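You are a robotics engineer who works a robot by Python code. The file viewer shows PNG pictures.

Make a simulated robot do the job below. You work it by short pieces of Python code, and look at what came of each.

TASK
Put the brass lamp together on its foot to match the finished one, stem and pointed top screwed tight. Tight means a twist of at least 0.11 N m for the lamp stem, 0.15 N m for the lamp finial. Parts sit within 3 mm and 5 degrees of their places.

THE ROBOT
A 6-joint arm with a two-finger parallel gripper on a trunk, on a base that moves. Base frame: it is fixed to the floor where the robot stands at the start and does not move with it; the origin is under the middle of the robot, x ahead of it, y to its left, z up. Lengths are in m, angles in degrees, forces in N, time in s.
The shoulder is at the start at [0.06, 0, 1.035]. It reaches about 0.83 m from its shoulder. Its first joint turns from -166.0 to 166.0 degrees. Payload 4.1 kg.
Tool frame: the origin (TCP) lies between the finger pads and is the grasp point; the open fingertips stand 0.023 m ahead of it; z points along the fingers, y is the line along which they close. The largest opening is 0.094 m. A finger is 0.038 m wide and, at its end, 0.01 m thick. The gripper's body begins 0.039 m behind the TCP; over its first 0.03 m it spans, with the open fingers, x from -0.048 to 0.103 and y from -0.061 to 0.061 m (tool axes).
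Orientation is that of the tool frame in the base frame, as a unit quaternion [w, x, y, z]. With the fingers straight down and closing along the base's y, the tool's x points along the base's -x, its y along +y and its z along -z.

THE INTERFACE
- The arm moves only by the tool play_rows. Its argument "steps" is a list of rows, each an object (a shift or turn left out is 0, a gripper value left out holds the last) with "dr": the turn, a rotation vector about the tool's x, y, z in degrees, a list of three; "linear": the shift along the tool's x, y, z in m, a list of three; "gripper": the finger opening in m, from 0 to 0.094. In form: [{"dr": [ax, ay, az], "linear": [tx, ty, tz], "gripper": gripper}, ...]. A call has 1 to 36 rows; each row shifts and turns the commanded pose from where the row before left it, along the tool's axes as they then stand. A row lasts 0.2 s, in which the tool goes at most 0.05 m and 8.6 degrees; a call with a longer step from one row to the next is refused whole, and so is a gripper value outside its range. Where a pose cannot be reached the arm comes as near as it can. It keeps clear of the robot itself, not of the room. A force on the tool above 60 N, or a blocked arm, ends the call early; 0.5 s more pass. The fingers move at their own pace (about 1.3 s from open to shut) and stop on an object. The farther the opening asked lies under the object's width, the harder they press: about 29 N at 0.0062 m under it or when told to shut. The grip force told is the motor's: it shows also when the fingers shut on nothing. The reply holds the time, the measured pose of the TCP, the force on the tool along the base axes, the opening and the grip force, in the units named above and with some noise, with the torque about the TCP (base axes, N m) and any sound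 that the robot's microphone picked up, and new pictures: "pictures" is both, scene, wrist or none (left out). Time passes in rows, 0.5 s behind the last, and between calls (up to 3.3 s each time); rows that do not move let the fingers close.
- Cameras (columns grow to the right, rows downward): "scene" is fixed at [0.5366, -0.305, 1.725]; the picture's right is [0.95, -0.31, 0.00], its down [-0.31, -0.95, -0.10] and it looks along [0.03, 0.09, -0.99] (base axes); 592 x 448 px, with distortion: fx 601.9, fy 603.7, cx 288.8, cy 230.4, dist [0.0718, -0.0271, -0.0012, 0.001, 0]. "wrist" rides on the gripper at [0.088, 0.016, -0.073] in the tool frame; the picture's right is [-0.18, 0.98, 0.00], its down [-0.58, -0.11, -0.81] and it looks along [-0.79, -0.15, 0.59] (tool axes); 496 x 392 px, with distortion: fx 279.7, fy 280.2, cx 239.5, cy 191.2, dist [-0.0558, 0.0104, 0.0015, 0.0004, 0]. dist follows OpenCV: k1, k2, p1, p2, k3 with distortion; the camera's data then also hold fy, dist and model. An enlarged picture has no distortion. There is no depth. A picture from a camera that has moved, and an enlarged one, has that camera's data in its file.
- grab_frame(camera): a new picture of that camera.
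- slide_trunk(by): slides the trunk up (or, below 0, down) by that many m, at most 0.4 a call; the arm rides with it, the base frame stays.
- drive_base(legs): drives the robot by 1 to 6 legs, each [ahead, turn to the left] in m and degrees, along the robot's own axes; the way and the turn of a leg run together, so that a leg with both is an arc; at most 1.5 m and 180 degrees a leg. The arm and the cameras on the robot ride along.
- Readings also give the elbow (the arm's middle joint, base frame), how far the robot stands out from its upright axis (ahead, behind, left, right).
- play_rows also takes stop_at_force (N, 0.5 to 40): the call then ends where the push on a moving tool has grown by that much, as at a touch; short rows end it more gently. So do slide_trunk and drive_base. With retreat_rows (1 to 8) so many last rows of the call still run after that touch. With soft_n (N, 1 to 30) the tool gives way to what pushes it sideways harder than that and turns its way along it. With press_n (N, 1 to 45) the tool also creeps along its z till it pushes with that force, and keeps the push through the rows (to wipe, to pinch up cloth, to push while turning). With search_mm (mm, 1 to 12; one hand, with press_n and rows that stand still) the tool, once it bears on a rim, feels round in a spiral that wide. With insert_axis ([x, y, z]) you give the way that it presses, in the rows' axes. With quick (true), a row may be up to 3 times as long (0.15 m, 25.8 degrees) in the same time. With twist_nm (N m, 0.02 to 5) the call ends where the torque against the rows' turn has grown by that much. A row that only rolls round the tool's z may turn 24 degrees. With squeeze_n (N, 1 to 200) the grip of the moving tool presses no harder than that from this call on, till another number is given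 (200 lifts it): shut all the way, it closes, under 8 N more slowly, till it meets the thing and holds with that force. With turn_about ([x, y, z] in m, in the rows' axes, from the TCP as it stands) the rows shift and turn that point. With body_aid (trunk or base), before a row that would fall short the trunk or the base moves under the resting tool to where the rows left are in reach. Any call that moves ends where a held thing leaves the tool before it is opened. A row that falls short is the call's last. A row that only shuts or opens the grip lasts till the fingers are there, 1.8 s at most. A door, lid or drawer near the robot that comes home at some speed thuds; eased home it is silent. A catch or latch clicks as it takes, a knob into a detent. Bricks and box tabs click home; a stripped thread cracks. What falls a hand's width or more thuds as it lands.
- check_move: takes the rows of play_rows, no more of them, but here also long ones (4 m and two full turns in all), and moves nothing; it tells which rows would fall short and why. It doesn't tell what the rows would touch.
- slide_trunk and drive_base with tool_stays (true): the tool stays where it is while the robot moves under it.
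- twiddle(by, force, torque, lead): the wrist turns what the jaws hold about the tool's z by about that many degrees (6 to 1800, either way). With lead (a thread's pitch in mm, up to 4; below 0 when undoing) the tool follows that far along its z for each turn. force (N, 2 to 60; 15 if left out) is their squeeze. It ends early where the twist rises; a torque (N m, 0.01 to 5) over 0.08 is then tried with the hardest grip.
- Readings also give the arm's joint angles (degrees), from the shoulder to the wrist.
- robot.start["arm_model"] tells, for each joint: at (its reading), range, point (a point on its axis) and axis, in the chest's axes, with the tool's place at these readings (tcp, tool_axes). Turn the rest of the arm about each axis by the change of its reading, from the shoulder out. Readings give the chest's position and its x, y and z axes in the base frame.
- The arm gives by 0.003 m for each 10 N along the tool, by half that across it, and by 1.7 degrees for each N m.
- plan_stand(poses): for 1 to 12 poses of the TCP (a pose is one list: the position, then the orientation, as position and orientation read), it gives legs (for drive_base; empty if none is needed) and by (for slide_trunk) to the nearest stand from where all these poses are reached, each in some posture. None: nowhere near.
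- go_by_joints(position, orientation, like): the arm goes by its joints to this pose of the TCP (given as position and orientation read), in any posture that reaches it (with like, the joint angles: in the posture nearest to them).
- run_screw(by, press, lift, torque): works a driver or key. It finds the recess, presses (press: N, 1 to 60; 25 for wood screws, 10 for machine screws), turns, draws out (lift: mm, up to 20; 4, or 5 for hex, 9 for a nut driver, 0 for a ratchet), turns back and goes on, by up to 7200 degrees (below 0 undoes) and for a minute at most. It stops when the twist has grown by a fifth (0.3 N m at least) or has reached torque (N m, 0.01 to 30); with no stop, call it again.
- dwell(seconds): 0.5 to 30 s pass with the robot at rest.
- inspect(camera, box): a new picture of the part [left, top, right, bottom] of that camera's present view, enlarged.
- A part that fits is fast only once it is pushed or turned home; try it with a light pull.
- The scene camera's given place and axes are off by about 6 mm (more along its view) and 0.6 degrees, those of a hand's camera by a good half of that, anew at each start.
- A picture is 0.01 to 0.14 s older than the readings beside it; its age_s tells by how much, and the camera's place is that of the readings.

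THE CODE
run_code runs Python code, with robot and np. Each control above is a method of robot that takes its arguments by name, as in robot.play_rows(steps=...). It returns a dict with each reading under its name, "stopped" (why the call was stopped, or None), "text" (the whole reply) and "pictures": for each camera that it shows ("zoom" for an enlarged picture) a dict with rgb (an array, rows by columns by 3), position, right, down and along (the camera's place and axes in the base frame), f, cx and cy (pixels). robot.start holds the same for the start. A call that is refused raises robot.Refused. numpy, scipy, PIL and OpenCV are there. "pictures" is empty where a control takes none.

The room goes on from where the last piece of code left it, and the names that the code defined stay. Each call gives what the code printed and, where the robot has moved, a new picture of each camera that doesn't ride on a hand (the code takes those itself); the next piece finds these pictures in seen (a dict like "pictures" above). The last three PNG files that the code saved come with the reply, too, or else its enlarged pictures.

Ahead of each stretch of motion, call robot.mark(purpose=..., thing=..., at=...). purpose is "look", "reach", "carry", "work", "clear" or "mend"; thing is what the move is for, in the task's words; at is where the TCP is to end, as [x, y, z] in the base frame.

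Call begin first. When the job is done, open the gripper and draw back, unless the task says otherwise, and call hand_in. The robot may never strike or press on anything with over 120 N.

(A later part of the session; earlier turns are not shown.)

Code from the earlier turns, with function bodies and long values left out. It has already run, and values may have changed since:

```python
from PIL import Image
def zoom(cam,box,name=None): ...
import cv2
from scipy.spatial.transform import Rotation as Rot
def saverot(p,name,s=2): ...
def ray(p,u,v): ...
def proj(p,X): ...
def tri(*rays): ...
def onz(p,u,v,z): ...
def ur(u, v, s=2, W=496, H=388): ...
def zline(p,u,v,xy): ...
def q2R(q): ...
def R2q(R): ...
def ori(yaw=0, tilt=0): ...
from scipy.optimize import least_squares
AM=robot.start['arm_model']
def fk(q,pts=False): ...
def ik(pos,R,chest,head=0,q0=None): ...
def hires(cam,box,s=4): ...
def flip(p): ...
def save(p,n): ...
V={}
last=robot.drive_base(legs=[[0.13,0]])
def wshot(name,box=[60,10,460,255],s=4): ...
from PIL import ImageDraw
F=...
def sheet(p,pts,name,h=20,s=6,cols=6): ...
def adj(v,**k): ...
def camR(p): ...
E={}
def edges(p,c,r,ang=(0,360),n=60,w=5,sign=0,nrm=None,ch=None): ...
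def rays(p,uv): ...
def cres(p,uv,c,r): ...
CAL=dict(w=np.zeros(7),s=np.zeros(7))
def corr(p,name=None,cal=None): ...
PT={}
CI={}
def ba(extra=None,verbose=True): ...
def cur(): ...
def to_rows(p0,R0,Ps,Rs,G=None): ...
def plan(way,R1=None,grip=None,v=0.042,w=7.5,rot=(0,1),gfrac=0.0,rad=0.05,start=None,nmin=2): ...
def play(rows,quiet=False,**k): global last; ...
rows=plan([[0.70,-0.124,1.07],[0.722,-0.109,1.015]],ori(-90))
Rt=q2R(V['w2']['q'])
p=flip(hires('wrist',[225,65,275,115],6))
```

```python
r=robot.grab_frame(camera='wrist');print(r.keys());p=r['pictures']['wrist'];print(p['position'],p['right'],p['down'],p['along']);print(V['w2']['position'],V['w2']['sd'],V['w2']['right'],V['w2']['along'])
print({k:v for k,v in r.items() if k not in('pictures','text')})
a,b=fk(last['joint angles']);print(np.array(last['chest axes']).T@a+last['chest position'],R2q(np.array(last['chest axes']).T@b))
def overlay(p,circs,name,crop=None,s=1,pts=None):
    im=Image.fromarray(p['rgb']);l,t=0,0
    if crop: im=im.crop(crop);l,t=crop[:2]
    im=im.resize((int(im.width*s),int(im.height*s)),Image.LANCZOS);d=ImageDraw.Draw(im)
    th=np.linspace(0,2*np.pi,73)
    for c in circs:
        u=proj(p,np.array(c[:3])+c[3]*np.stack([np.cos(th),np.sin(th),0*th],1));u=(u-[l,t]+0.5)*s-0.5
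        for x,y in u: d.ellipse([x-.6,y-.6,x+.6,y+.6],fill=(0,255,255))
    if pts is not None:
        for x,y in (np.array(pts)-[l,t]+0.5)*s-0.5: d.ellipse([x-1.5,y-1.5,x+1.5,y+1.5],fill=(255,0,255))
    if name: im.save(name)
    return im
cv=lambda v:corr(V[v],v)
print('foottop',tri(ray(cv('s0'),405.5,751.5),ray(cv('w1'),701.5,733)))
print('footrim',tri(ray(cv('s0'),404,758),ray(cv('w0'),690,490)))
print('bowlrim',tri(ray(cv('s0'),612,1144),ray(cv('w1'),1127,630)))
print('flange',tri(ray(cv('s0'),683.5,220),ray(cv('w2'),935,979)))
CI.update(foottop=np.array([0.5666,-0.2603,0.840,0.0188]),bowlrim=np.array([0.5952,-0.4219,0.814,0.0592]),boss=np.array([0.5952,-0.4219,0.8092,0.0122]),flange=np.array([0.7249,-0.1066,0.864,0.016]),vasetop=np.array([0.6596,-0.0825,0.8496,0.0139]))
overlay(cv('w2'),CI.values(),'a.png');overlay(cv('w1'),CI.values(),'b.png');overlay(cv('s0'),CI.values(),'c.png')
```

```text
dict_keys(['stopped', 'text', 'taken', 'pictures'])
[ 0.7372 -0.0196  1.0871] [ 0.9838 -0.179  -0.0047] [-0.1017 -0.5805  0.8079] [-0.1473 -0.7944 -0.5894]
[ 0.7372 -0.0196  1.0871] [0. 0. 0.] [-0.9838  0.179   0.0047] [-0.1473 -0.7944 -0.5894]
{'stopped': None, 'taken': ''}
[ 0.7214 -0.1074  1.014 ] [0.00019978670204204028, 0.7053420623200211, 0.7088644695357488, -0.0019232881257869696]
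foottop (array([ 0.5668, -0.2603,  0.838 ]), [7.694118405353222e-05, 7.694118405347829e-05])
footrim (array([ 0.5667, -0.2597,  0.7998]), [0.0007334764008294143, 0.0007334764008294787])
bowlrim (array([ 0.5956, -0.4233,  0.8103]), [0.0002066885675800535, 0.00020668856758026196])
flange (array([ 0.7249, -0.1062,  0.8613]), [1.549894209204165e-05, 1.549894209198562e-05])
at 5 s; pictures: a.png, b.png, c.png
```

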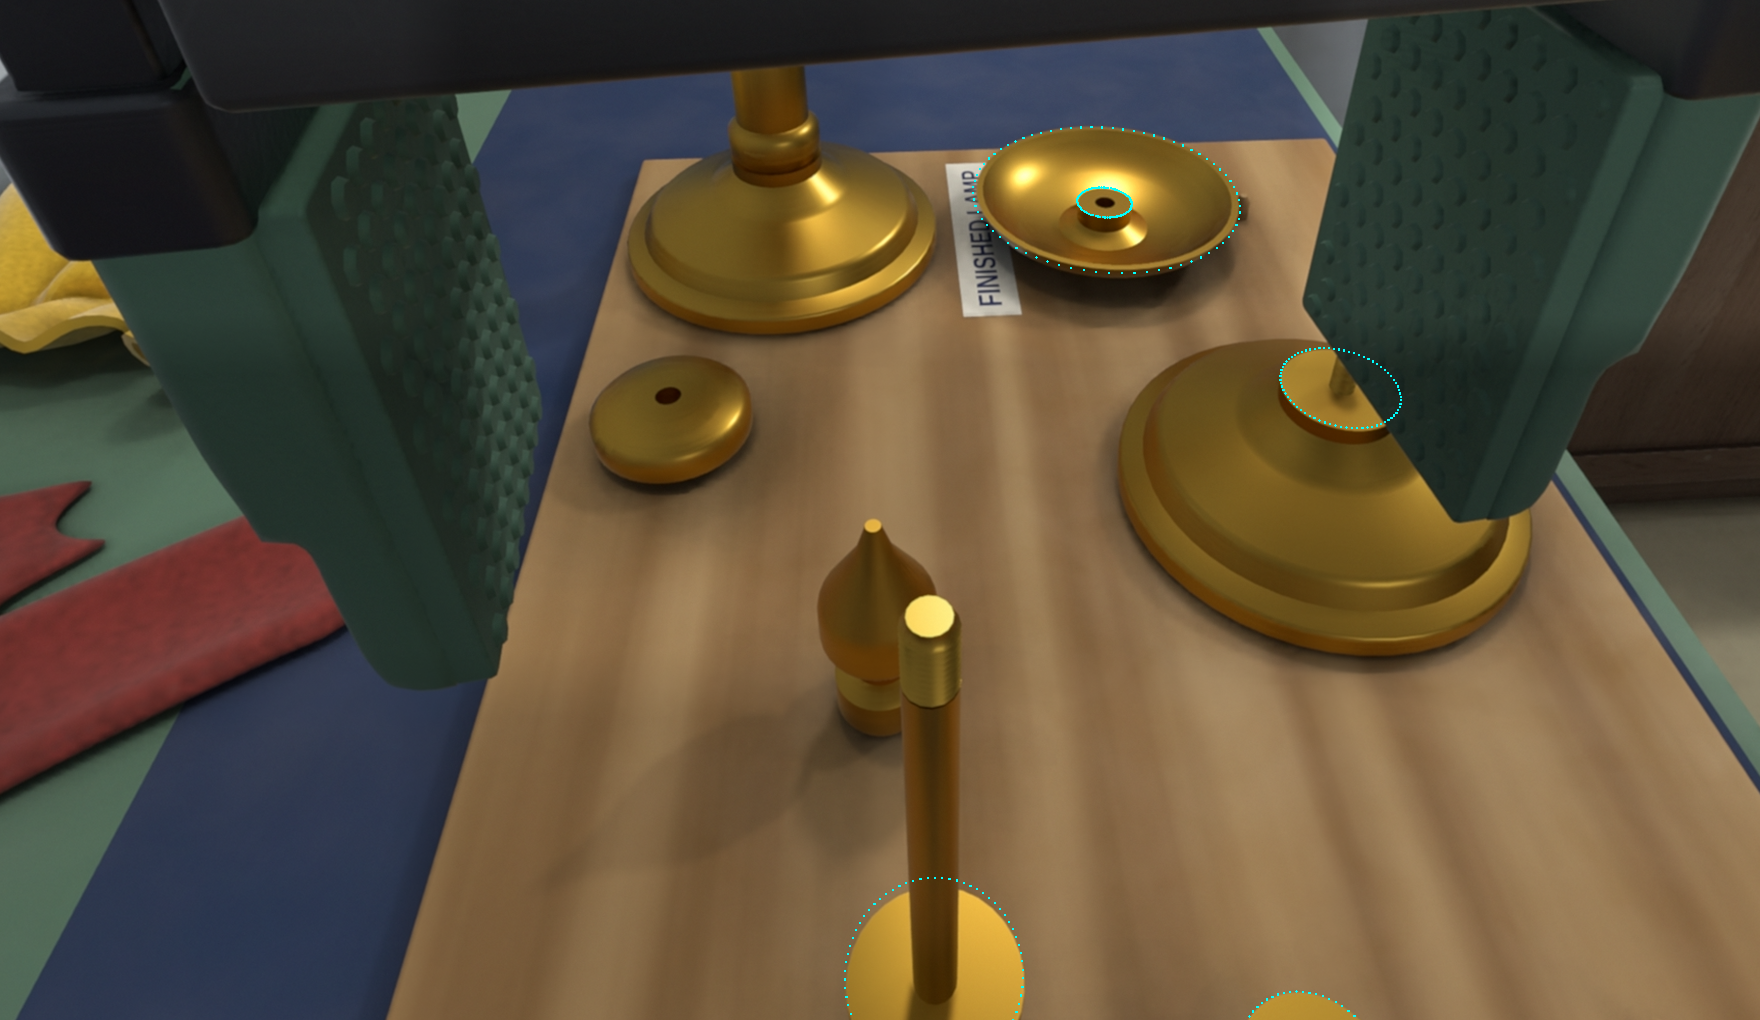

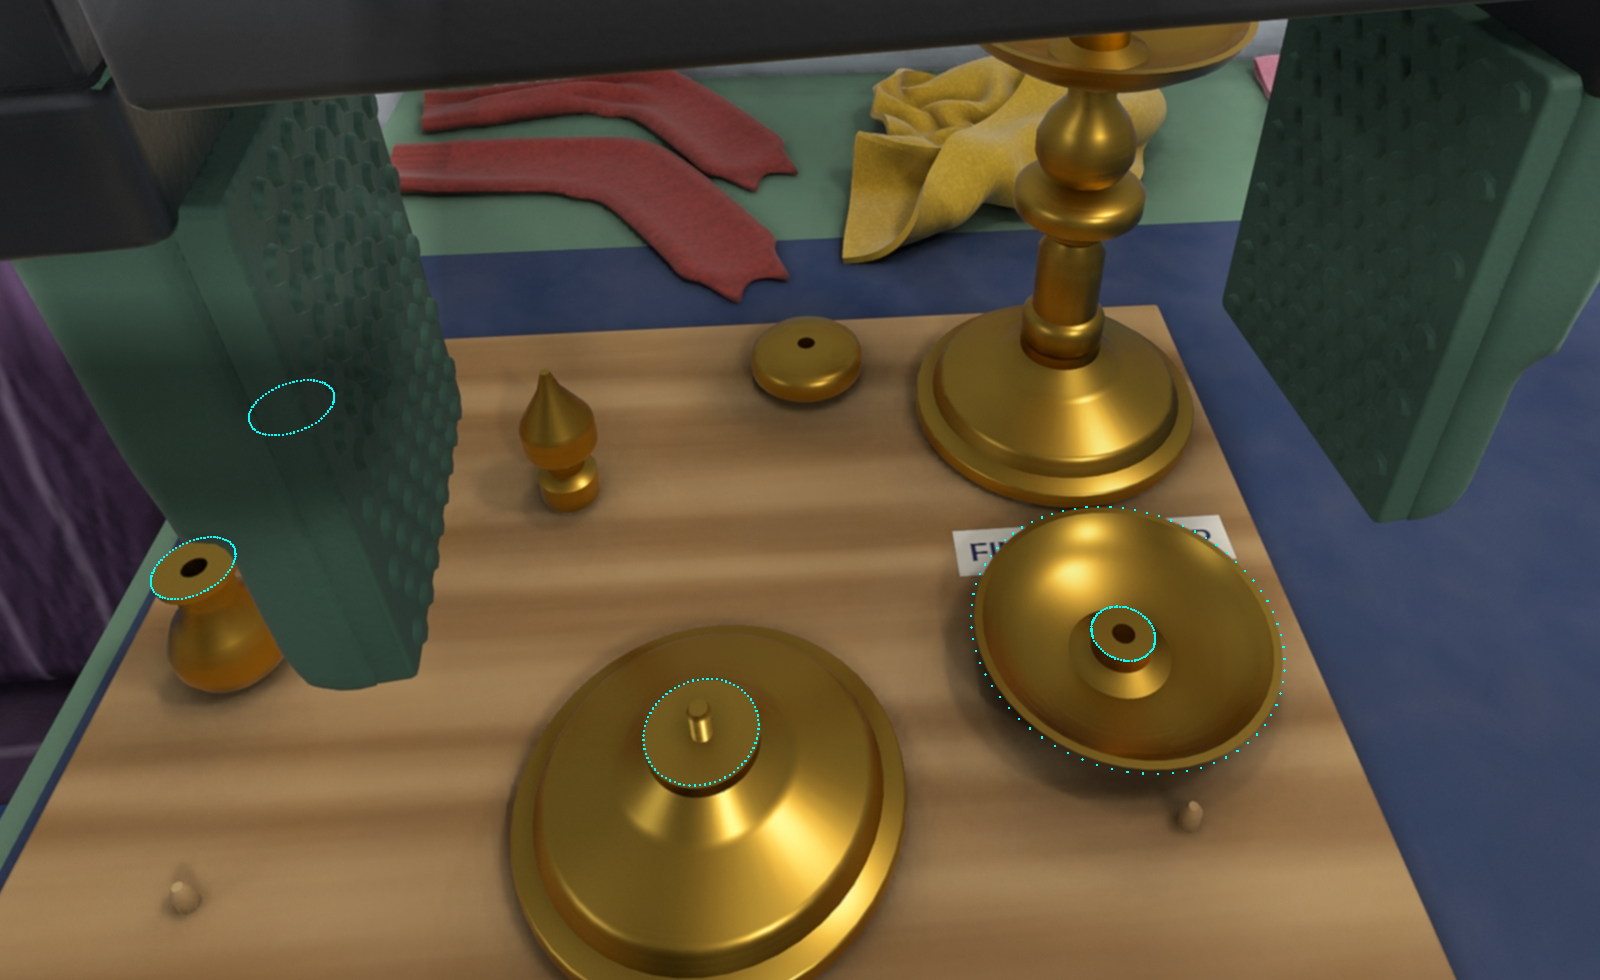

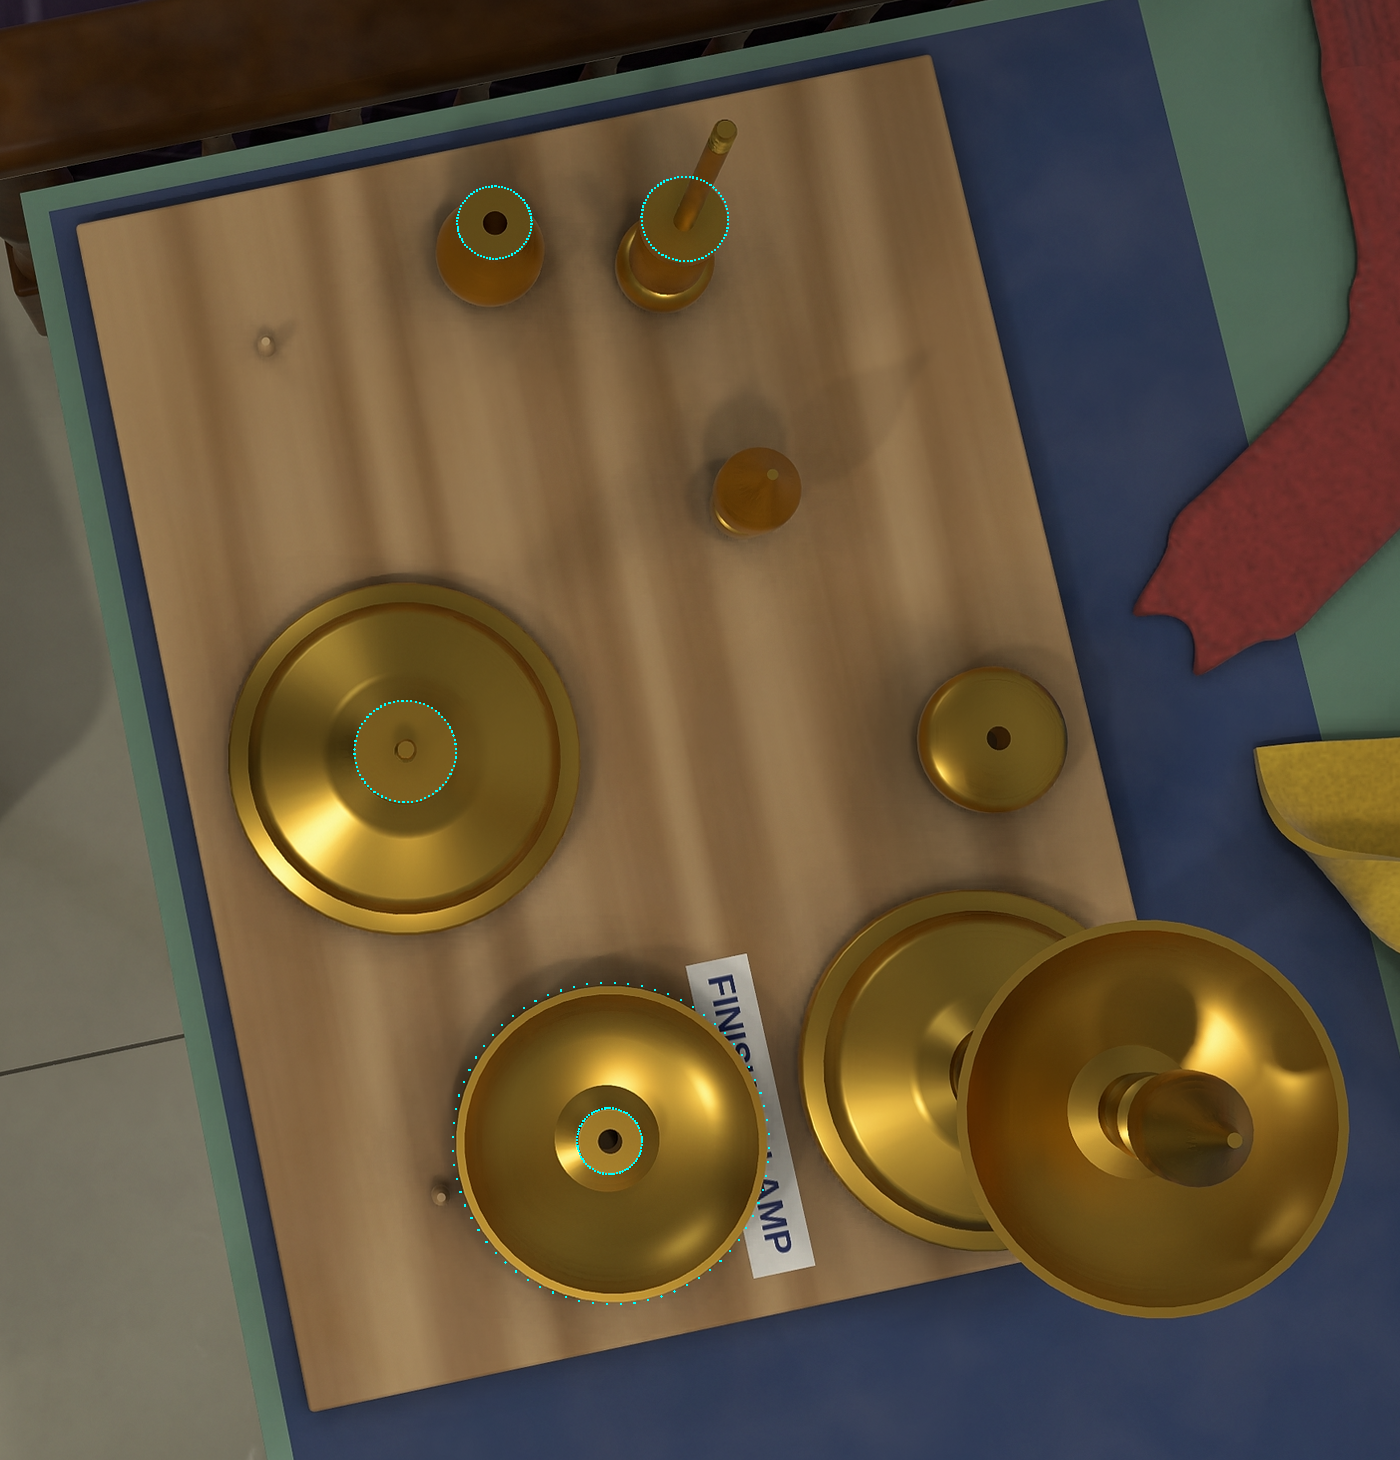

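```python
CI['foottop'][2]=0.838;CI['flange'][:3]=[0.7249,-0.1062,0.8613];CI['bowlrim'][:]=[0.5952,-0.4223,0.8135,0.058];CI['boss'][3]=0.012
def add(v,n,**k):
    e=edges(cv(v),CI[n][:3],CI[n][3],**k);E.setdefault(v,{})[n]=e;return e
for v in ('s0','w0','w1'):
    add(v,'foottop',w=3);add(v,'bowlrim',w=3);add(v,'boss',w=3)
add('w2','foottop',w=3,ang=(-60,100));add('w2','bowlrim',w=3,ang=(190,350));add('w2','boss',w=3)
add('s0','flange',w=3,ang=(70,380));add('w2','flange',w=4,ang=(160,380))
add('s0','vasetop',w=3);add('w2','vasetop',w=4);add('w1','vasetop',w=3,ang=(30,240))
import inspect as _i
VP=[0.0001,0.02]
def ba(extra=None,verbose=True):
    views=sorted(set(F)|set(E));wv=[v for v in views if V[v]['cam']=='wrist']
    names=sorted({n for v in F for n in F[v] if sum(n in F[u] for u in F)>1})
    for n in names:
        if n not in PT: PT[n]=tri(*[ray(corr(V[v],v),*F[v][n]) for v in F if n in F[v]])[0]
    cn=sorted({n for v in E for n in E[v] if sum(n in E[u] for u in E)>1})
    blocks=[('c','w',CAL['w']),('c','s',CAL['s'])]+[('c',v,CAL.get(v,np.zeros(6))) for v in wv]+[('p',n,PT[n]) for n in names]+[('o',n,CI[n]) for n in cn]
    def unpack(x):
        D={'c':{},'p':{},'o':{}};i=0
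        for a,n,val in blocks: D[a][n]=x[i:i+len(val)];i+=len(val)
        return D
    rd=np.radians
    def f(x,rep=False):
        D=unpack(x);c=D['c']
        R=[c['w']/np.r_[[.003]*3,[rd(.35)]*3,.001],c['s']/np.r_[.006,.006,.012,[rd(.6)]*3,.001]]
        R+=[c[v]/np.r_[[VP[0]]*3,[rd(VP[1])]*3] for v in wv]
        for v in views:
            p=corr(V[v],v,c)
            for n,uv in F.get(v,{}).items():
                if n in D['p']:
                    e=proj(p,D['p'][n])[0]-uv;R.append(e/(1.0 if n[0]=='c' else 0.5))
                    if rep and abs(e).max()>1: print('  big',v,n,e)
            for n,uv in E.get(v,{}).items():
                if n in D['o']:
                    e=cres(p,uv,D['o'][n][:3],D['o'][n][3])
                    if rep and np.median(abs(e))>0.4: print('  ',v,n,len(e),'mad',round(np.median(abs(e)),2))
                    e=np.sign(e)*np.sqrt(np.log1p((e/0.7)**2))*0.7;R.append(e/0.5*np.sqrt(8/len(e)))
        zs=[D['p'][n][2] for n in ('cNL','cNR','cFR','cFL') if n in D['p']];R.append((np.array(zs)-np.mean(zs))/0.0003)
        R.append((D['p']['stud'][:2]-D['o']['foottop'][:2])/0.0001)
        if extra: R.append(extra(D))
        return np.concatenate(R)
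    x0=np.concatenate([b[2] for b in blocks]);s=least_squares(f,x0,x_scale=1e-3,max_nfev=40)
    D=unpack(s.x);SD=unpack(np.sqrt(np.diag(np.linalg.pinv(s.jac.T@s.jac))))
    CAL.update(D['c']);PT.update(D['p']);CI.update(D['o']);f(s.x,verbose)
    print('cost',s.cost)
    for k,x in D['c'].items(): print(k,np.round(x[:3]*1e3,2),np.round(np.degrees(x[3:6]),3),x[6:],'sd',np.round(SD['c'][k][:3]*1e3,2))
    for a in 'po':
        for k,x in D[a].items(): print(k,x,np.round(SD[a][k]*1e3,1))
ba()
R00=np.array(AM['tool_axes']).T
MR=R00.T@camR(V['w0']);MT=np.array([0.0883,0.0158,-0.0733])
def tool_from(p):
    R=camR(p)@MR.T;U,_,Vt=np.linalg.svd(R);R=U@Vt;return p['position']-R@MT,R
def intool(v):
    p=cv(v);t,R=tool_from(V[v]);q=dict(p);q['position']=R.T@(p['position']-t)
    for k in ('right','down','along'): q[k]=R.T@p[k]
    return q
for v in ('w0','w1','w2'): t,R=tool_from(V[v]);print(t,np.round(R2q(R),4),V[v]['tcp'],V[v]['q'])
q=intool('w2');print(q['position'])
def onplane(p,u,v,ax,val):
    o,d=ray(p,u,v);return o+d*(val-o[ax])/d[ax]
for uv in ((1304,300),(1460,521),(1487,519),(1633,78)): print('R',onplane(q,*uv,1,-0.047))
for uv in ((541,410),(498,675),(303,213)): print('L',onplane(q,*uv,1,0.047))
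im=Image.fromarray(np.clip(V['w2']['rgb'].astype(float)*2,0,255).astype(np.uint8))
im.crop((240,60,640,720)).resize((800,1320),Image.LANCZOS).save('a.png');im.crop((1280,0,1700,560)).resize((840,1120),Image.LANCZOS).save('b.png')
```

```text
cost 37.589295422496804
w [-1.8   1.24  0.32] [0.133 0.031 0.375] [-0.0002] sd [0.69 0.65 2.91]
s [ 1.07 -6.12  4.93] [ 0.559 -0.246 -0.067] [0.] sd [1.61 1.5  3.22]
w0 [ 0.03 -0.02  0.04] [-0.005 -0.012  0.001] [] sd [0.1  0.1  0.09]
w1 [-0.02  0.02 -0.01] [ 0.003  0.005 -0.006] [] sd [0.1  0.1  0.09]
w2 [-0.   -0.   -0.04] [ 0.007 -0.001  0.003] [] sd [0.1  0.1  0.09]
bowlhole [ 0.5953 -0.4216  0.8097] [0.3 0.3 3. ]
cFR [ 0.804  -0.5236  0.793 ] [0.6 0.7 3. ]
cNL [ 0.5091 -0.0169  0.7929] [0.8 0.7 3. ]
cNR [ 0.4564 -0.484   0.7928] [0.6 0.5 3. ]
dischole [ 0.7845 -0.324   0.8138] [0.3 0.3 3. ]
fintip [ 0.7242 -0.2073  0.8678] [0.3 0.3 3. ]
lab1 [ 0.6452 -0.3695  0.7937] [0.2 0.2 3. ]
lab2 [ 0.6693 -0.3722  0.7943] [0.2 0.2 3. ]
lab3 [ 0.6556 -0.4918  0.7942] [0.3 0.4 3. ]
peg1 [ 0.5664 -0.0882  0.8053] [0.6 0.6 3. ]
peg2 [ 0.5285 -0.4219  0.8056] [0.4 0.3 3. ]
rodtop [ 0.7255 -0.1068  0.9677] [0.5 0.5 3. ]
stud [ 0.5669 -0.2601  0.8536] [0.4 0.3 3. ]
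vasehole [ 0.6605 -0.0825  0.8498] [0.6 0.6 3. ]
boss [ 0.5953 -0.4216  0.8096  0.012 ] [0.3 0.2 3.  0. ]
bowlrim [ 0.5954 -0.4216  0.8153  0.0581] [0.3 0.2 3.  0.1]
flange [ 0.7256 -0.1065  0.8619  0.0161] [0.5 0.5 3.  0.1]
foottop [ 0.5669 -0.26    0.8397  0.0191] [0.3 0.3 3.  0.1]
vasetop [ 0.6604 -0.0825  0.8499  0.0141] [0.5 0.5 3.  0.1]
[ 0.3118 -0.2943  1.1111] [-0. -0.  1.  0.] [ 0.3125 -0.294   1.1112] [0.001, 0.001, 1.0, 0.0]
[ 0.4419 -0.2954  1.1116] [-0.      0.0002  1.      0.0004] [ 0.4429 -0.2962  1.1114] [0.001, 0.002, 1.0, 0.0]
[ 0.7215 -0.1081  1.014 ] [-0.0011  0.7052  0.709  -0.0021] [ 0.7226 -0.107   1.0129] [-0.001, 0.706, 0.709, -0.002]
[ 0.0865  0.017  -0.0729]
R [-0.014  -0.047   0.0154]
R [ 0.0224 -0.047   0.0154]
R [ 0.0253 -0.047   0.0117]
R [ 0.022  -0.047  -0.0341]
L [-0.0161  0.047   0.0195]
L [0.0197 0.047  0.0189]
L [ 0.0202  0.047  -0.0326]
at 5 s; pictures: a.png, b.png
```

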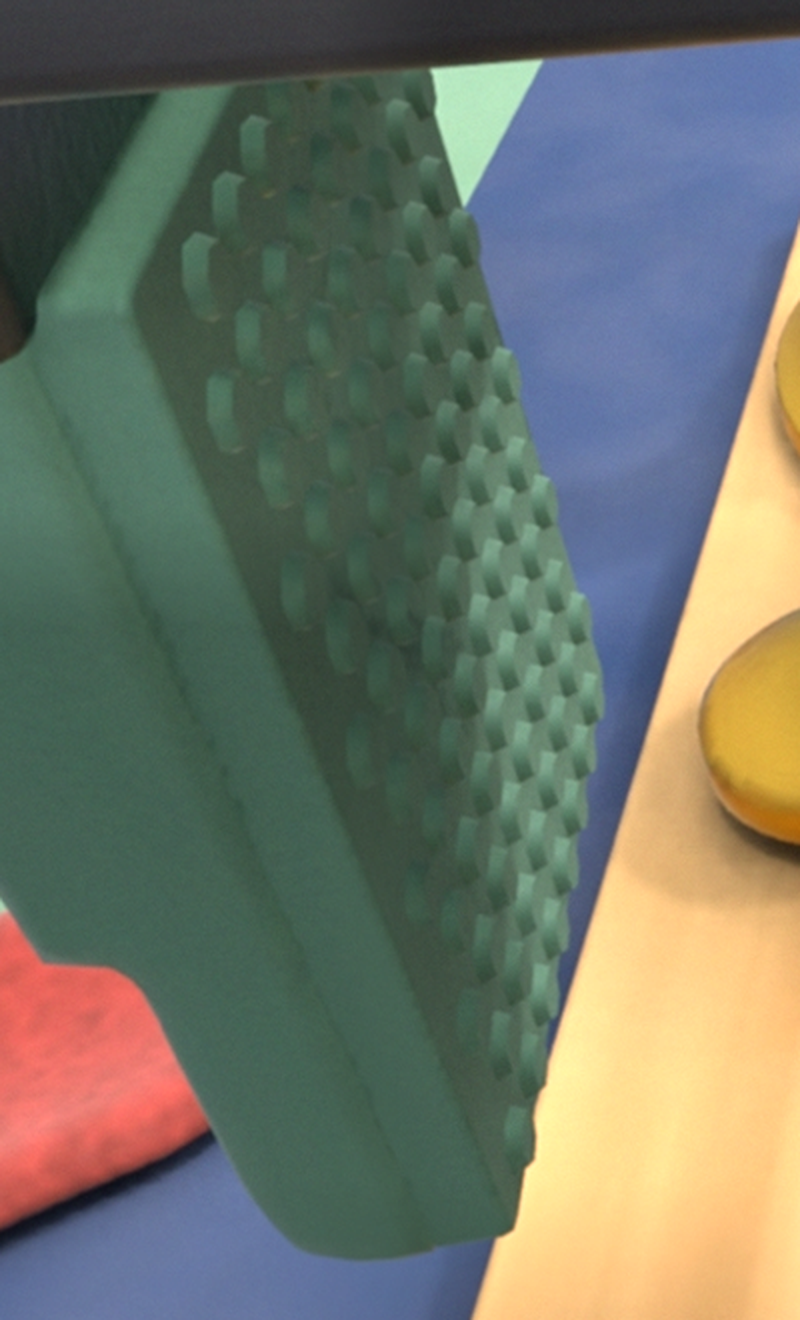

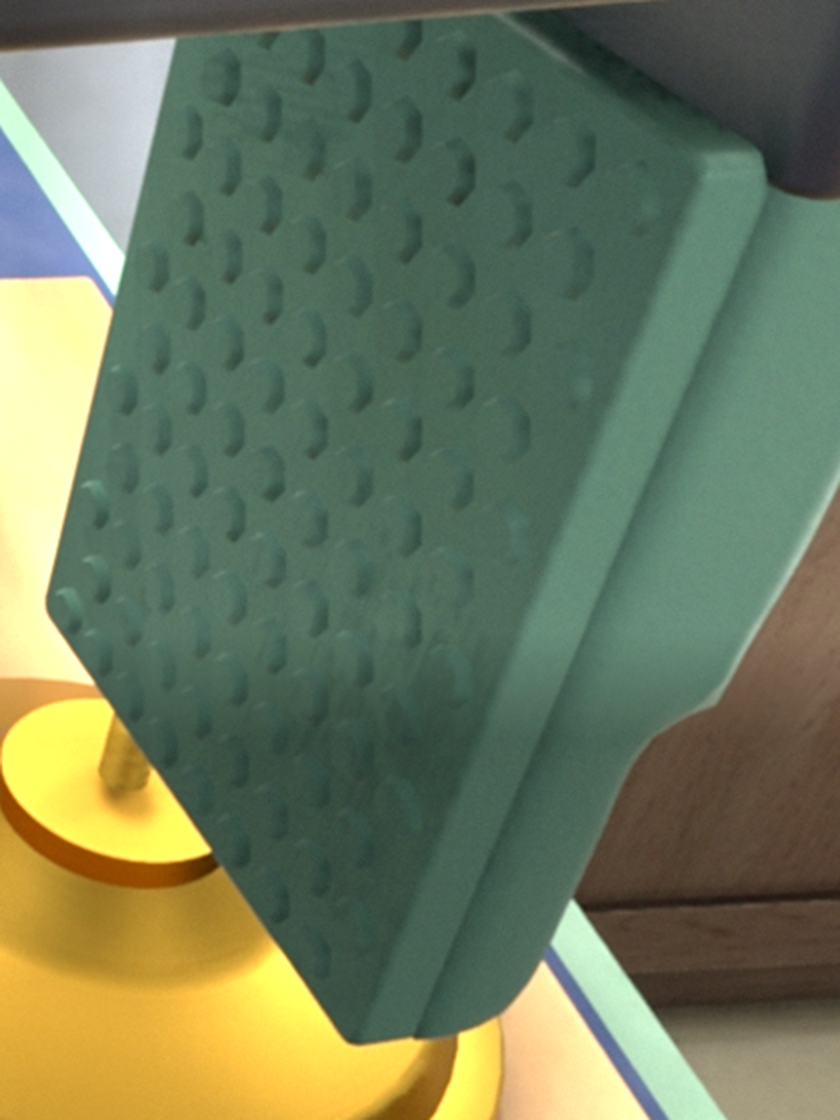

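```python
def cur():
    return tool_from(robot.grab_frame(camera='wrist')['pictures']['wrist'])
def wshot(name,box=[40,0,480,255],s=4):
    p=flip(hires('wrist',box,s));t,R=tool_from(p);p['tcp']=t;p['q']=R2q(R);V[name]=p;return p
def where():
    t,R=cur();print('TCP',t,'z-axis',R[:,2],'yaw',round(np.degrees(np.arctan2(-R[0,1],R[1,1])),2));return t,R
robot.mark(purpose='reach',thing='lamp stem',at=[0.7265,-0.1069,0.940])
rows=plan([[0.7265,-0.1069,0.985],[0.7265,-0.1069,0.940]],ori(-90),grip=0.022,v=0.02)
play(rows);where()
save(wshot('w3'),'a.png')
```

```text
clock: 6.5
position: [0.7267, -0.1065, 0.94]
orientation: [-0.001, 0.708, 0.706, -0.002]
wrist_force: [0.5, 0.1, -0.1]
ft_torque: [0.01, -0.03, 0.01]
width: 0.0217
grasp_force: 0.1
joint angles: [11.1, 41.3, 0.0, 77.1, -0.2, 61.8, 79.1]
joints allow a turn about the tool's z of: [90.0, -250.0]
chest position: [0.1304, 0.0002, 1.035]
TCP [ 0.7266 -0.1076  0.9407] z-axis [-0.0019 -0.0018 -1.    ] yaw -90.09
at 7 s; pictures: scene, a.png
```

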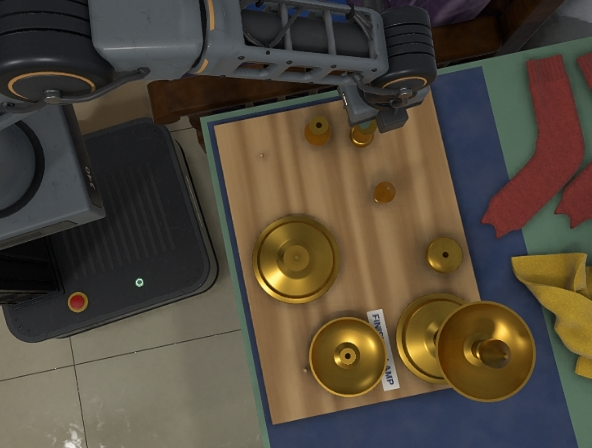

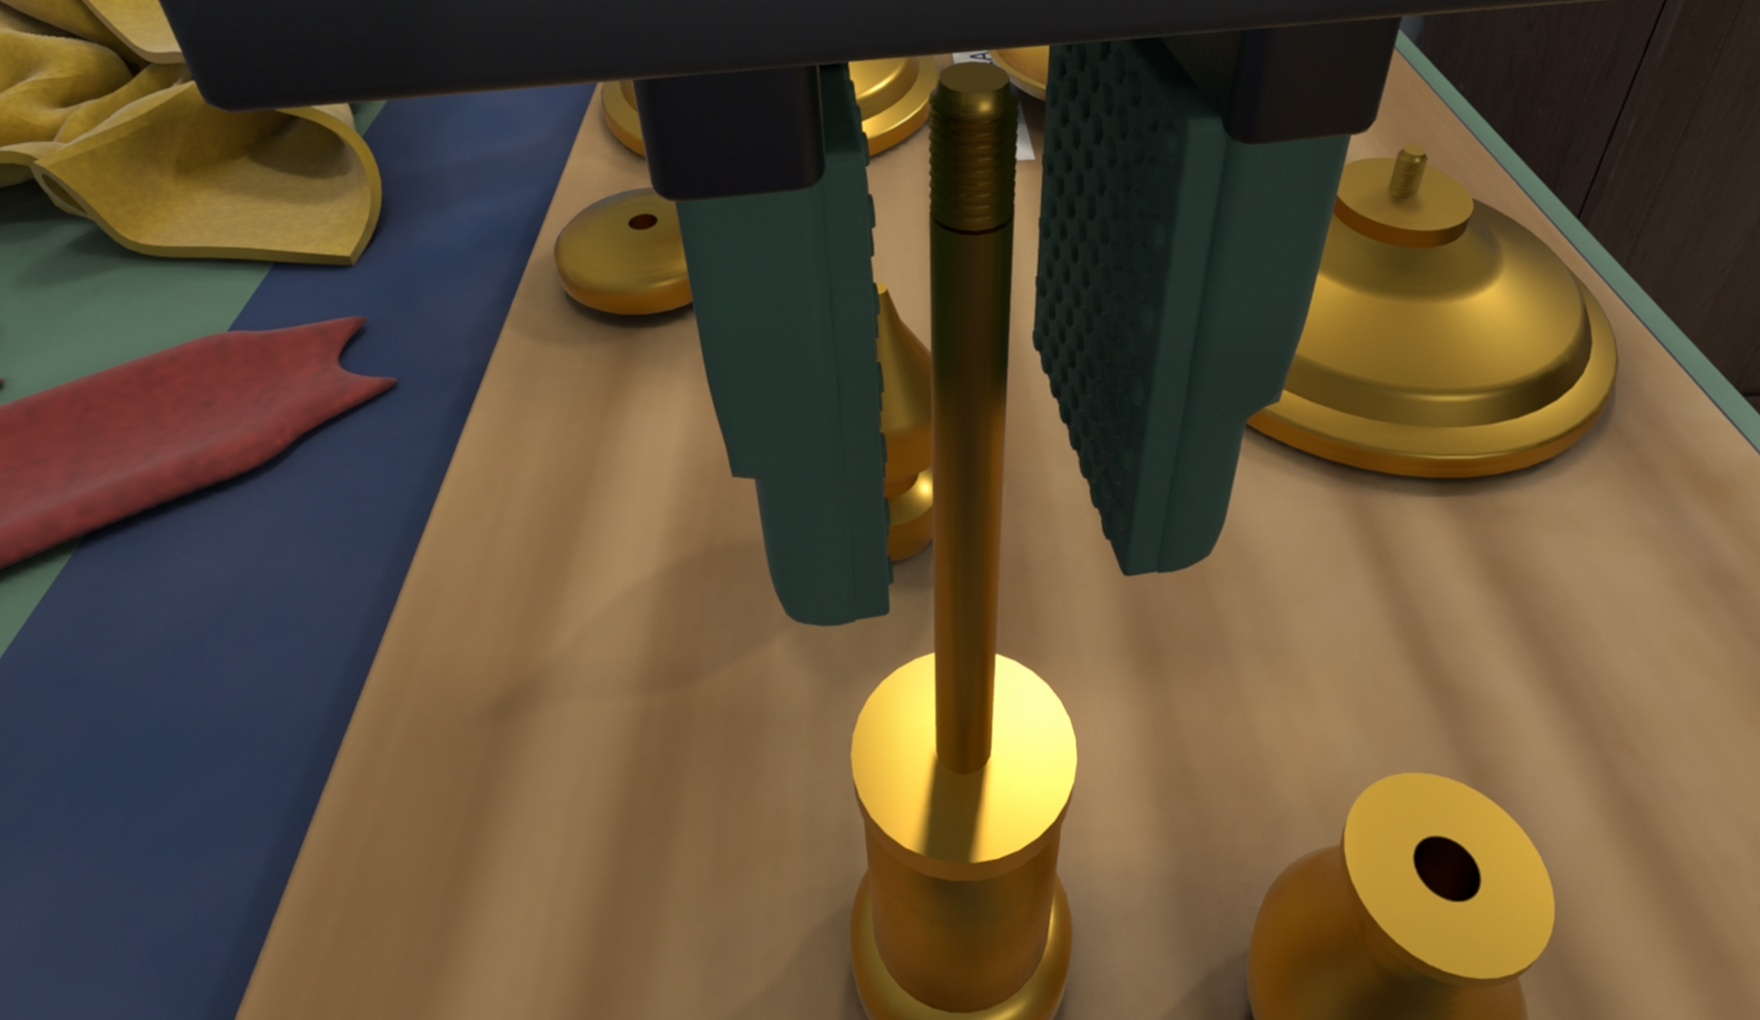

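```python
for v in ('w0','w1','w2'):
    t,R=tool_from(V[v]);V[v]['tcp']=t;V[v]['q']=R2q(R)
F['w3']=dict(dischole=(642.5,221.5),stud=(1413,151),vasehole=(1447,868.5),lab1=(1035,158.5),rodtop=(974.5,78))
for n in F['w3']: print(n,proj(cv('w3'),PT[n])[0])
sheet(V['w3'],F['w3'],'a.png',h=40,s=3)
add('w3','flange',w=6,ang=(-60,240));add('w3','vasetop',w=6,ang=(110,400));add('w3','foottop',w=3,ang=(0,320))
ba()
q=intool('w3');t,R=tool_from(V['w3'])
print('rod in tool',R.T@(PT['rodtop']-t),R.T@(CI['flange'][:3]-t))
for uv in ((888,612),(1127,575),(859,147),(1187,122),(731,477),(1281,402)): print(uv,onplane(q,*uv,0,0.019))
overlay(cv('w3'),CI.values(),'b.png',pts=np.concatenate(list(E['w3'].values())))
p=flip(hires('wrist',[215,190,260,245],6));Image.fromarray(np.clip(p['rgb']*2.0,0,255).astype(np.uint8)).resize((810,990),Image.LANCZOS).save('c.png')
```

```text
dischole [646.1684 223.133 ]
stud [1417.1264  151.1204]
vasehole [1450.9273  871.6151]
lab1 [1037.8105  160.8523]
rodtop [976.5794  85.8194]
cost 63.31729426180611
w [-2.65  0.99  0.18] [0.157 0.005 0.388] [-0.0004] sd [0.48 0.63 2.91]
s [ 1.24 -4.23  4.26] [ 0.416 -0.266 -0.07 ] [0.0001] sd [1.46 1.3  3.15]
w0 [ 0.06 -0.01  0.05] [-0.006 -0.019  0.005] [] sd [0.09 0.1  0.09]
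w1 [-0.06  0.02 -0.01] [-0.002  0.01  -0.005] [] sd [0.09 0.1  0.09]
w2 [ 0.15 -0.14  0.01] [-0.009 -0.045  0.031] [] sd [0.08 0.08 0.09]
w3 [-0.15  0.13 -0.06] [ 0.019  0.037 -0.032] [] sd [0.08 0.08 0.09]
bowlhole [ 0.5957 -0.4218  0.8109] [0.3 0.2 3. ]
cFR [ 0.804  -0.5237  0.7942] [0.6 0.6 3. ]
cNL [ 0.5096 -0.0181  0.794 ] [0.7 0.6 3. ]
cNR [ 0.457  -0.4841  0.794 ] [0.5 0.5 3. ]
dischole [ 0.7845 -0.3244  0.8149] [0.2 0.3 2.9]
fintip [ 0.7242 -0.2079  0.8689] [0.3 0.3 2.9]
lab1 [ 0.6455 -0.3698  0.795 ] [0.2 0.2 3. ]
lab2 [ 0.6695 -0.3725  0.7954] [0.2 0.2 3. ]
lab3 [ 0.6559 -0.492   0.7953] [0.3 0.3 3. ]
peg1 [ 0.5668 -0.0892  0.8064] [0.6 0.4 3. ]
peg2 [ 0.529  -0.4221  0.8067] [0.3 0.3 3. ]
rodtop [ 0.7254 -0.1073  0.9687] [0.5 0.4 2.9]
stud [ 0.5675 -0.2605  0.8542] [0.3 0.2 2.9]
vasehole [ 0.6606 -0.0834  0.8508] [0.5 0.4 2.9]
boss [ 0.5957 -0.4218  0.8107  0.012 ] [0.2 0.2 2.9 0. ]
bowlrim [ 0.5958 -0.4218  0.8164  0.058 ] [0.2 0.2 3.  0.1]
flange [ 0.7255 -0.1073  0.8629  0.016 ] [0.5 0.4 2.9 0. ]
foottop [ 0.5674 -0.2605  0.8406  0.019 ] [0.3 0.2 2.9 0. ]
vasetop [ 0.6607 -0.0835  0.8508  0.014 ] [0.5 0.4 2.9 0. ]
rod in tool [ 0.0002 -0.0013 -0.028 ] [ 0.0004 -0.0009  0.0778]
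(888, 612) [0.019  0.0105 0.0186]
(1127, 575) [ 0.019  -0.0136  0.0189]
(859, 147) [ 0.019   0.0107 -0.0334]
(1187, 122) [ 0.019  -0.0132 -0.0329]
(731, 477) [ 0.019   0.023  -0.0028]
(1281, 402) [ 0.019  -0.0261 -0.0026]
at 7 s; pictures: a.png, b.png, c.png
```

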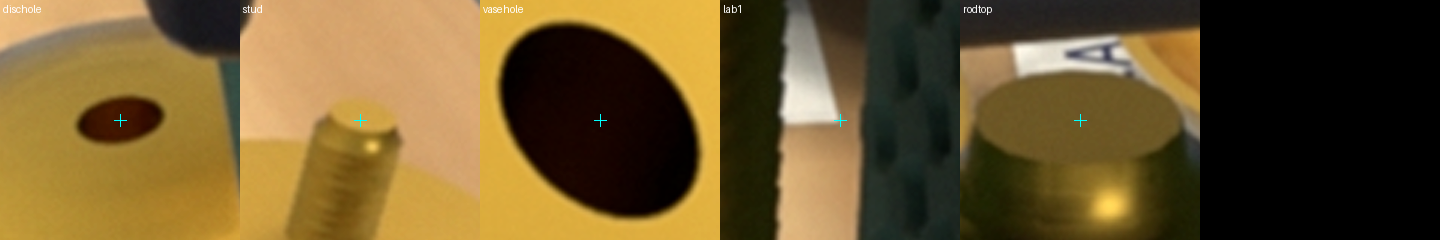

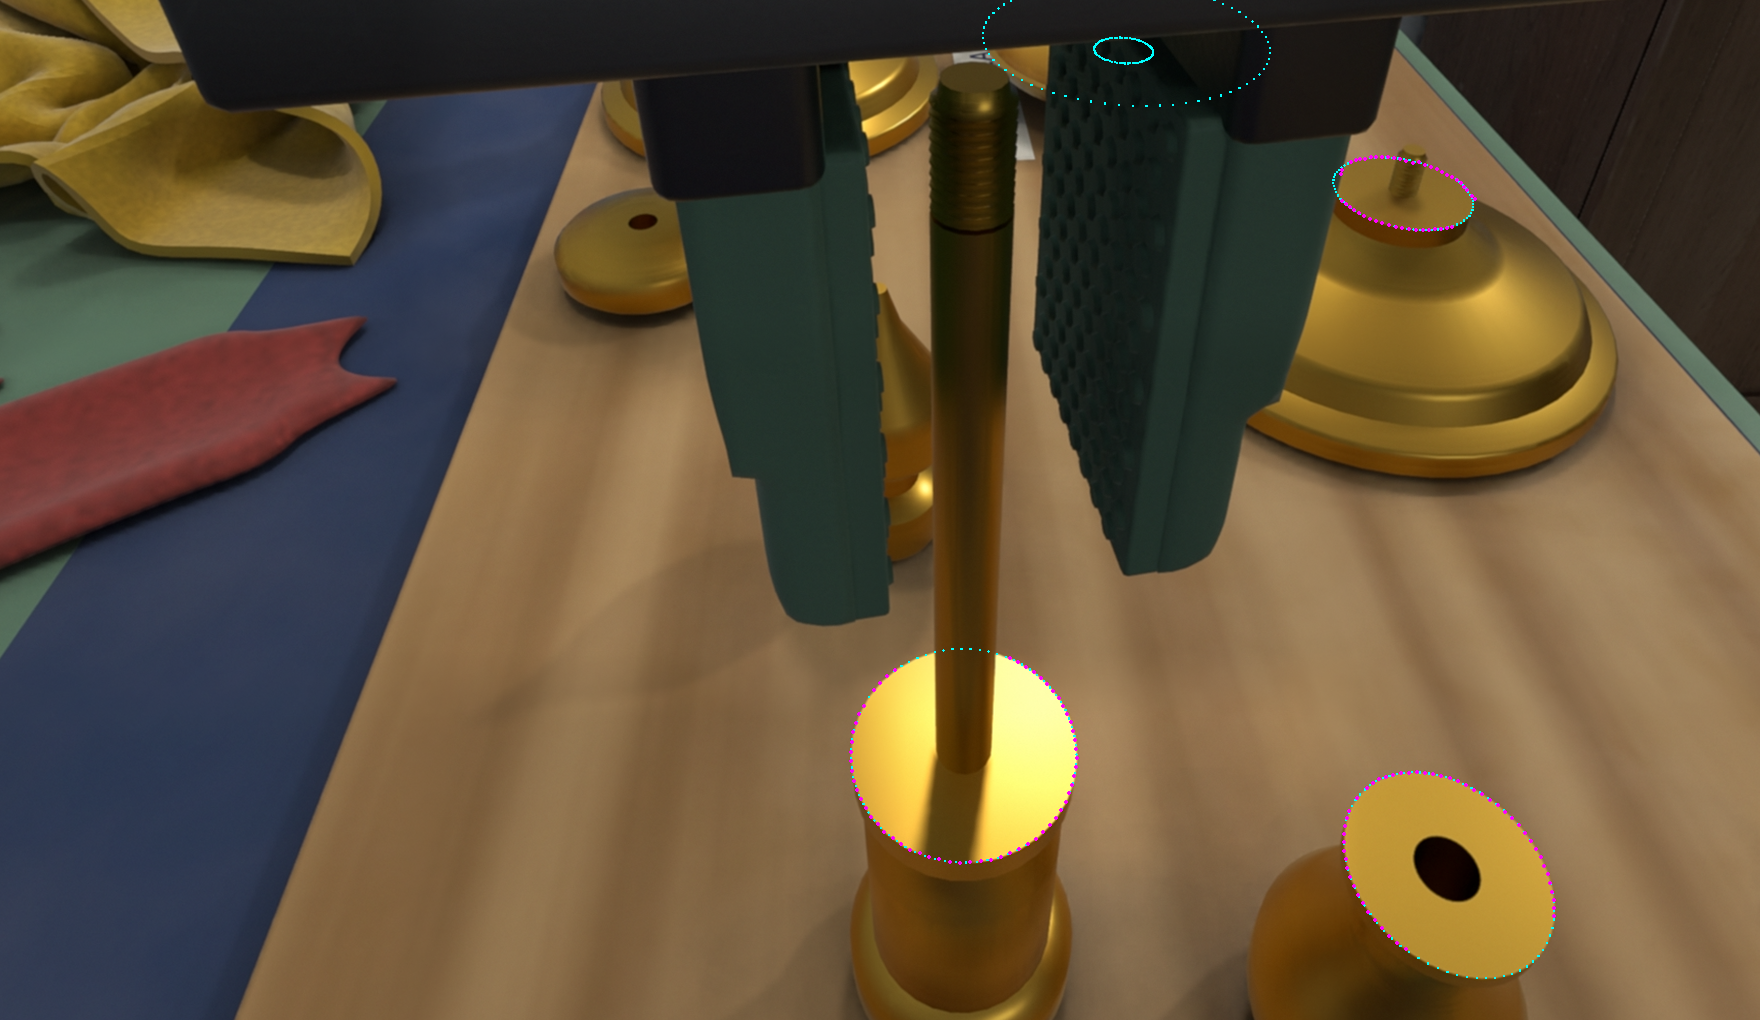

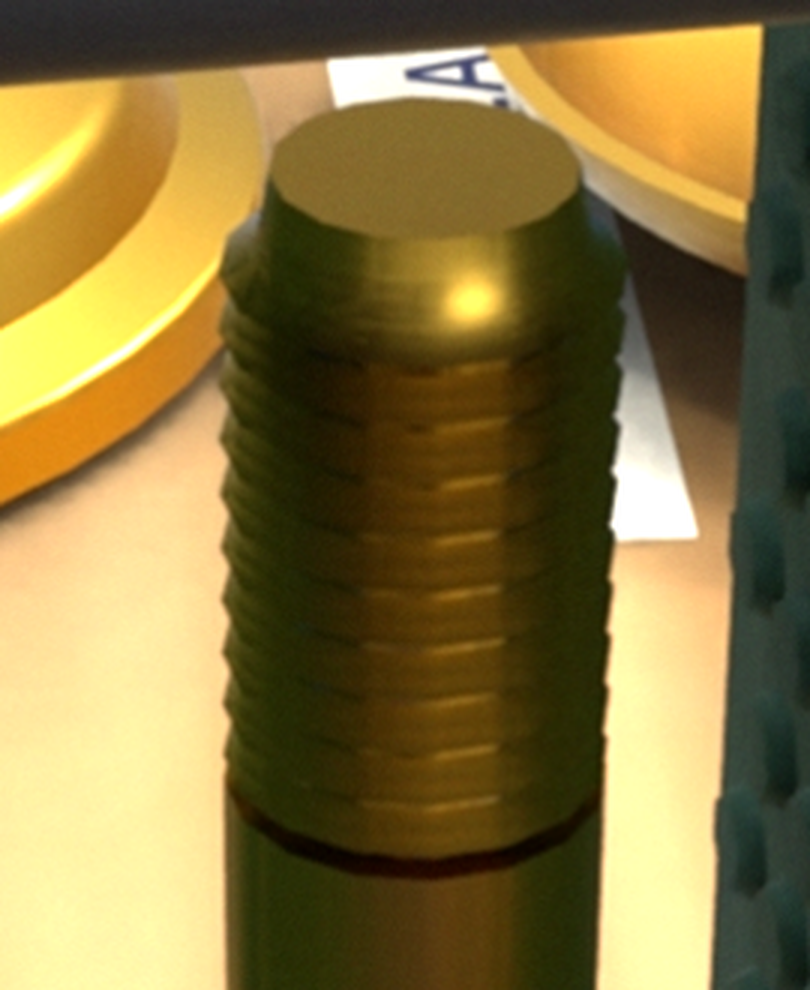

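```python
F['w3'].update(stud=(1413.5,149.7),lab1=(1034.5,159),rodtop=(974.3,77))
def fingers(D):
    p=corr(V['w3'],None,D['c']);t,R=tool_from(V['w3']);q=dict(p);q['position']=R.T@(p['position']-t)
    for k in ('right','down','along'): q[k]=R.T@p[k]
    ys=[onplane(q,*uv,0,0.019)[1] for uv in ((888,612),(1127,575),(859,147),(1187,122),(731,477),(1281,402))]
    return np.array([np.mean(ys)/0.0003,(q['position'][0]-0.086)/0.0007])
VP[:]=[0.0002,0.05]
ba(fingers)
play([dict(gripper=0.0),{}]);where()
```

```text
big w2 cNR [1.0027 0.0311]
cost 49.84068104434713
w [-2.84  2.26  0.32] [0.159 0.022 0.575] [-0.0005] sd [0.5  0.37 2.91]
s [ 1.7  -3.89  4.47] [ 0.418 -0.252 -0.246] [0.0001] sd [1.49 1.37 3.18]
w0 [0.07 0.03 0.09] [ 0.009 -0.026  0.018] [] sd [0.18 0.19 0.18]
w1 [-0.02 -0.05  0.03] [-0.021 -0.002 -0.019] [] sd [0.18 0.18 0.17]
w2 [ 0.09 -0.12  0.04] [ 0.001 -0.074  0.042] [] sd [0.15 0.15 0.16]
w3 [-0.14  0.14 -0.17] [ 0.033  0.065 -0.054] [] sd [0.15 0.15 0.16]
bowlhole [ 0.5956 -0.4217  0.8104] [0.3 0.3 3. ]
cFR [ 0.8038 -0.5244  0.7936] [0.6 0.7 3. ]
cNL [ 0.5107 -0.0173  0.7935] [0.5 0.7 3. ]
cNR [ 0.4567 -0.4836  0.7934] [0.5 0.5 3. ]
dischole [ 0.7848 -0.3248  0.8145] [0.3 0.3 3. ]
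fintip [ 0.7249 -0.208   0.8685] [0.3 0.3 2.9]
lab1 [ 0.6456 -0.3698  0.7944] [0.3 0.3 3. ]
lab2 [ 0.6696 -0.3725  0.7949] [0.3 0.3 3. ]
lab3 [ 0.6556 -0.4921  0.7948] [0.4 0.4 3. ]
peg1 [ 0.5677 -0.0887  0.8061] [0.4 0.5 3. ]
peg2 [ 0.5289 -0.4217  0.8062] [0.4 0.3 3. ]
rodtop [ 0.7264 -0.1075  0.9685] [0.3 0.4 2.9]
stud [ 0.5678 -0.2602  0.8542] [0.3 0.3 2.9]
vasehole [ 0.6616 -0.0832  0.8505] [0.3 0.5 2.9]
boss [ 0.5956 -0.4217  0.8102  0.012 ] [0.3 0.3 3.  0. ]
bowlrim [ 0.5957 -0.4217  0.8159  0.058 ] [0.3 0.3 3.  0.1]
flange [ 0.7265 -0.1074  0.8626  0.016 ] [0.3 0.4 2.9 0. ]
foottop [ 0.5678 -0.2602  0.8402  0.019 ] [0.3 0.3 2.9 0. ]
vasetop [ 0.6616 -0.0833  0.8505  0.014 ] [0.3 0.5 2.9 0. ]
clock: 7.7
position: [0.7264, -0.1064, 0.9402]
orientation: [-0.001, 0.708, 0.706, 0.0]
wrist_force: [0.3, 0.0, -0.6]
mean force: [0.11, 0.25, -0.15]
ft_torque: [0.0, -0.01, 0.01]
width: 0.0076
grasp_force: 29.4
joint angles: [11.2, 41.2, 0.0, 77.2, 0.1, 61.7, 78.8]
joints allow a turn about the tool's z of: [90.0, -250.0]
chest position: [0.1304, 0.0002, 1.035]
TCP [ 0.7249 -0.1084  0.9407] z-axis [-0.0007  0.0014 -1.    ] yaw -90.13
at 8 s; pictures: scene
```

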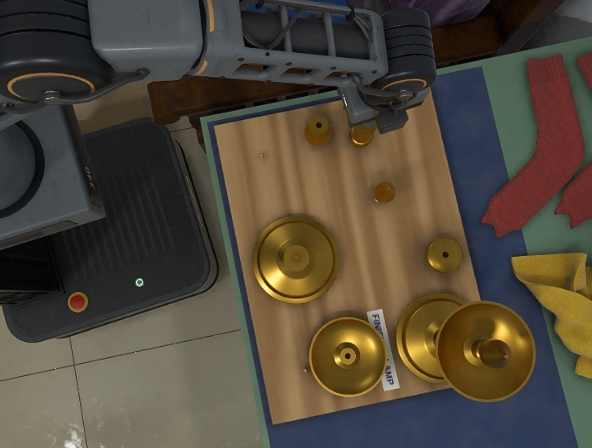

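```python
save(wshot('w4'),'a.png')
for ja in ([11.1,41.3,0,77.1,-0.2,61.8,79.1],last['joint angles']):
    a,b=fk(ja);print(np.array(last['chest axes']).T@a+last['chest position'],b[:,2])
def track(v0,v1,uv,h=25,m=25):
    g0=cv2.cvtColor(V[v0]['rgb'],cv2.COLOR_RGB2GRAY).astype(np.float32);g1=cv2.cvtColor(V[v1]['rgb'],cv2.COLOR_RGB2GRAY).astype(np.float32)
    T=cv2.getRectSubPix(g0,(2*h+1,2*h+1),tuple(map(float,uv)));I=cv2.getRectSubPix(g1,(2*(h+m)+1,2*(h+m)+1),tuple(map(float,uv)))
    c=cv2.matchTemplate(I,T,cv2.TM_CCOEFF_NORMED);j,i=np.unravel_index(c.argmax(),c.shape)
    sp=lambda a,b,d:0.5*(a-d)/(a-2*b+d)
    return np.array(uv)+[i-m+sp(*c[j,i-1:i+2]),j-m+sp(*c[j-1:j+2,i])]
for n in ('dischole','stud','vasehole'):
    print(n,'seen shift',track('w3','w4',F['w3'][n])-F['w3'][n],'predicted',proj(corr(V['w4']),PT[n])[0]-proj(corr(V['w3']),PT[n])[0])
```

```text
[ 0.7261 -0.1064  0.9403] [-0.004  -0.0024 -1.    ]
[ 0.726  -0.1065  0.9408] [-0.0014  0.0018 -1.    ]
dischole seen shift [ 0.1849 -1.6888] predicted [-5.9748 -0.2926]
stud seen shift [ 1.7336 -2.4902] predicted [-4.3619 -0.865 ]
vasehole seen shift [1.6702 3.3063] predicted [-8.4488  5.2445]
at 8 s; pictures: a.png
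```

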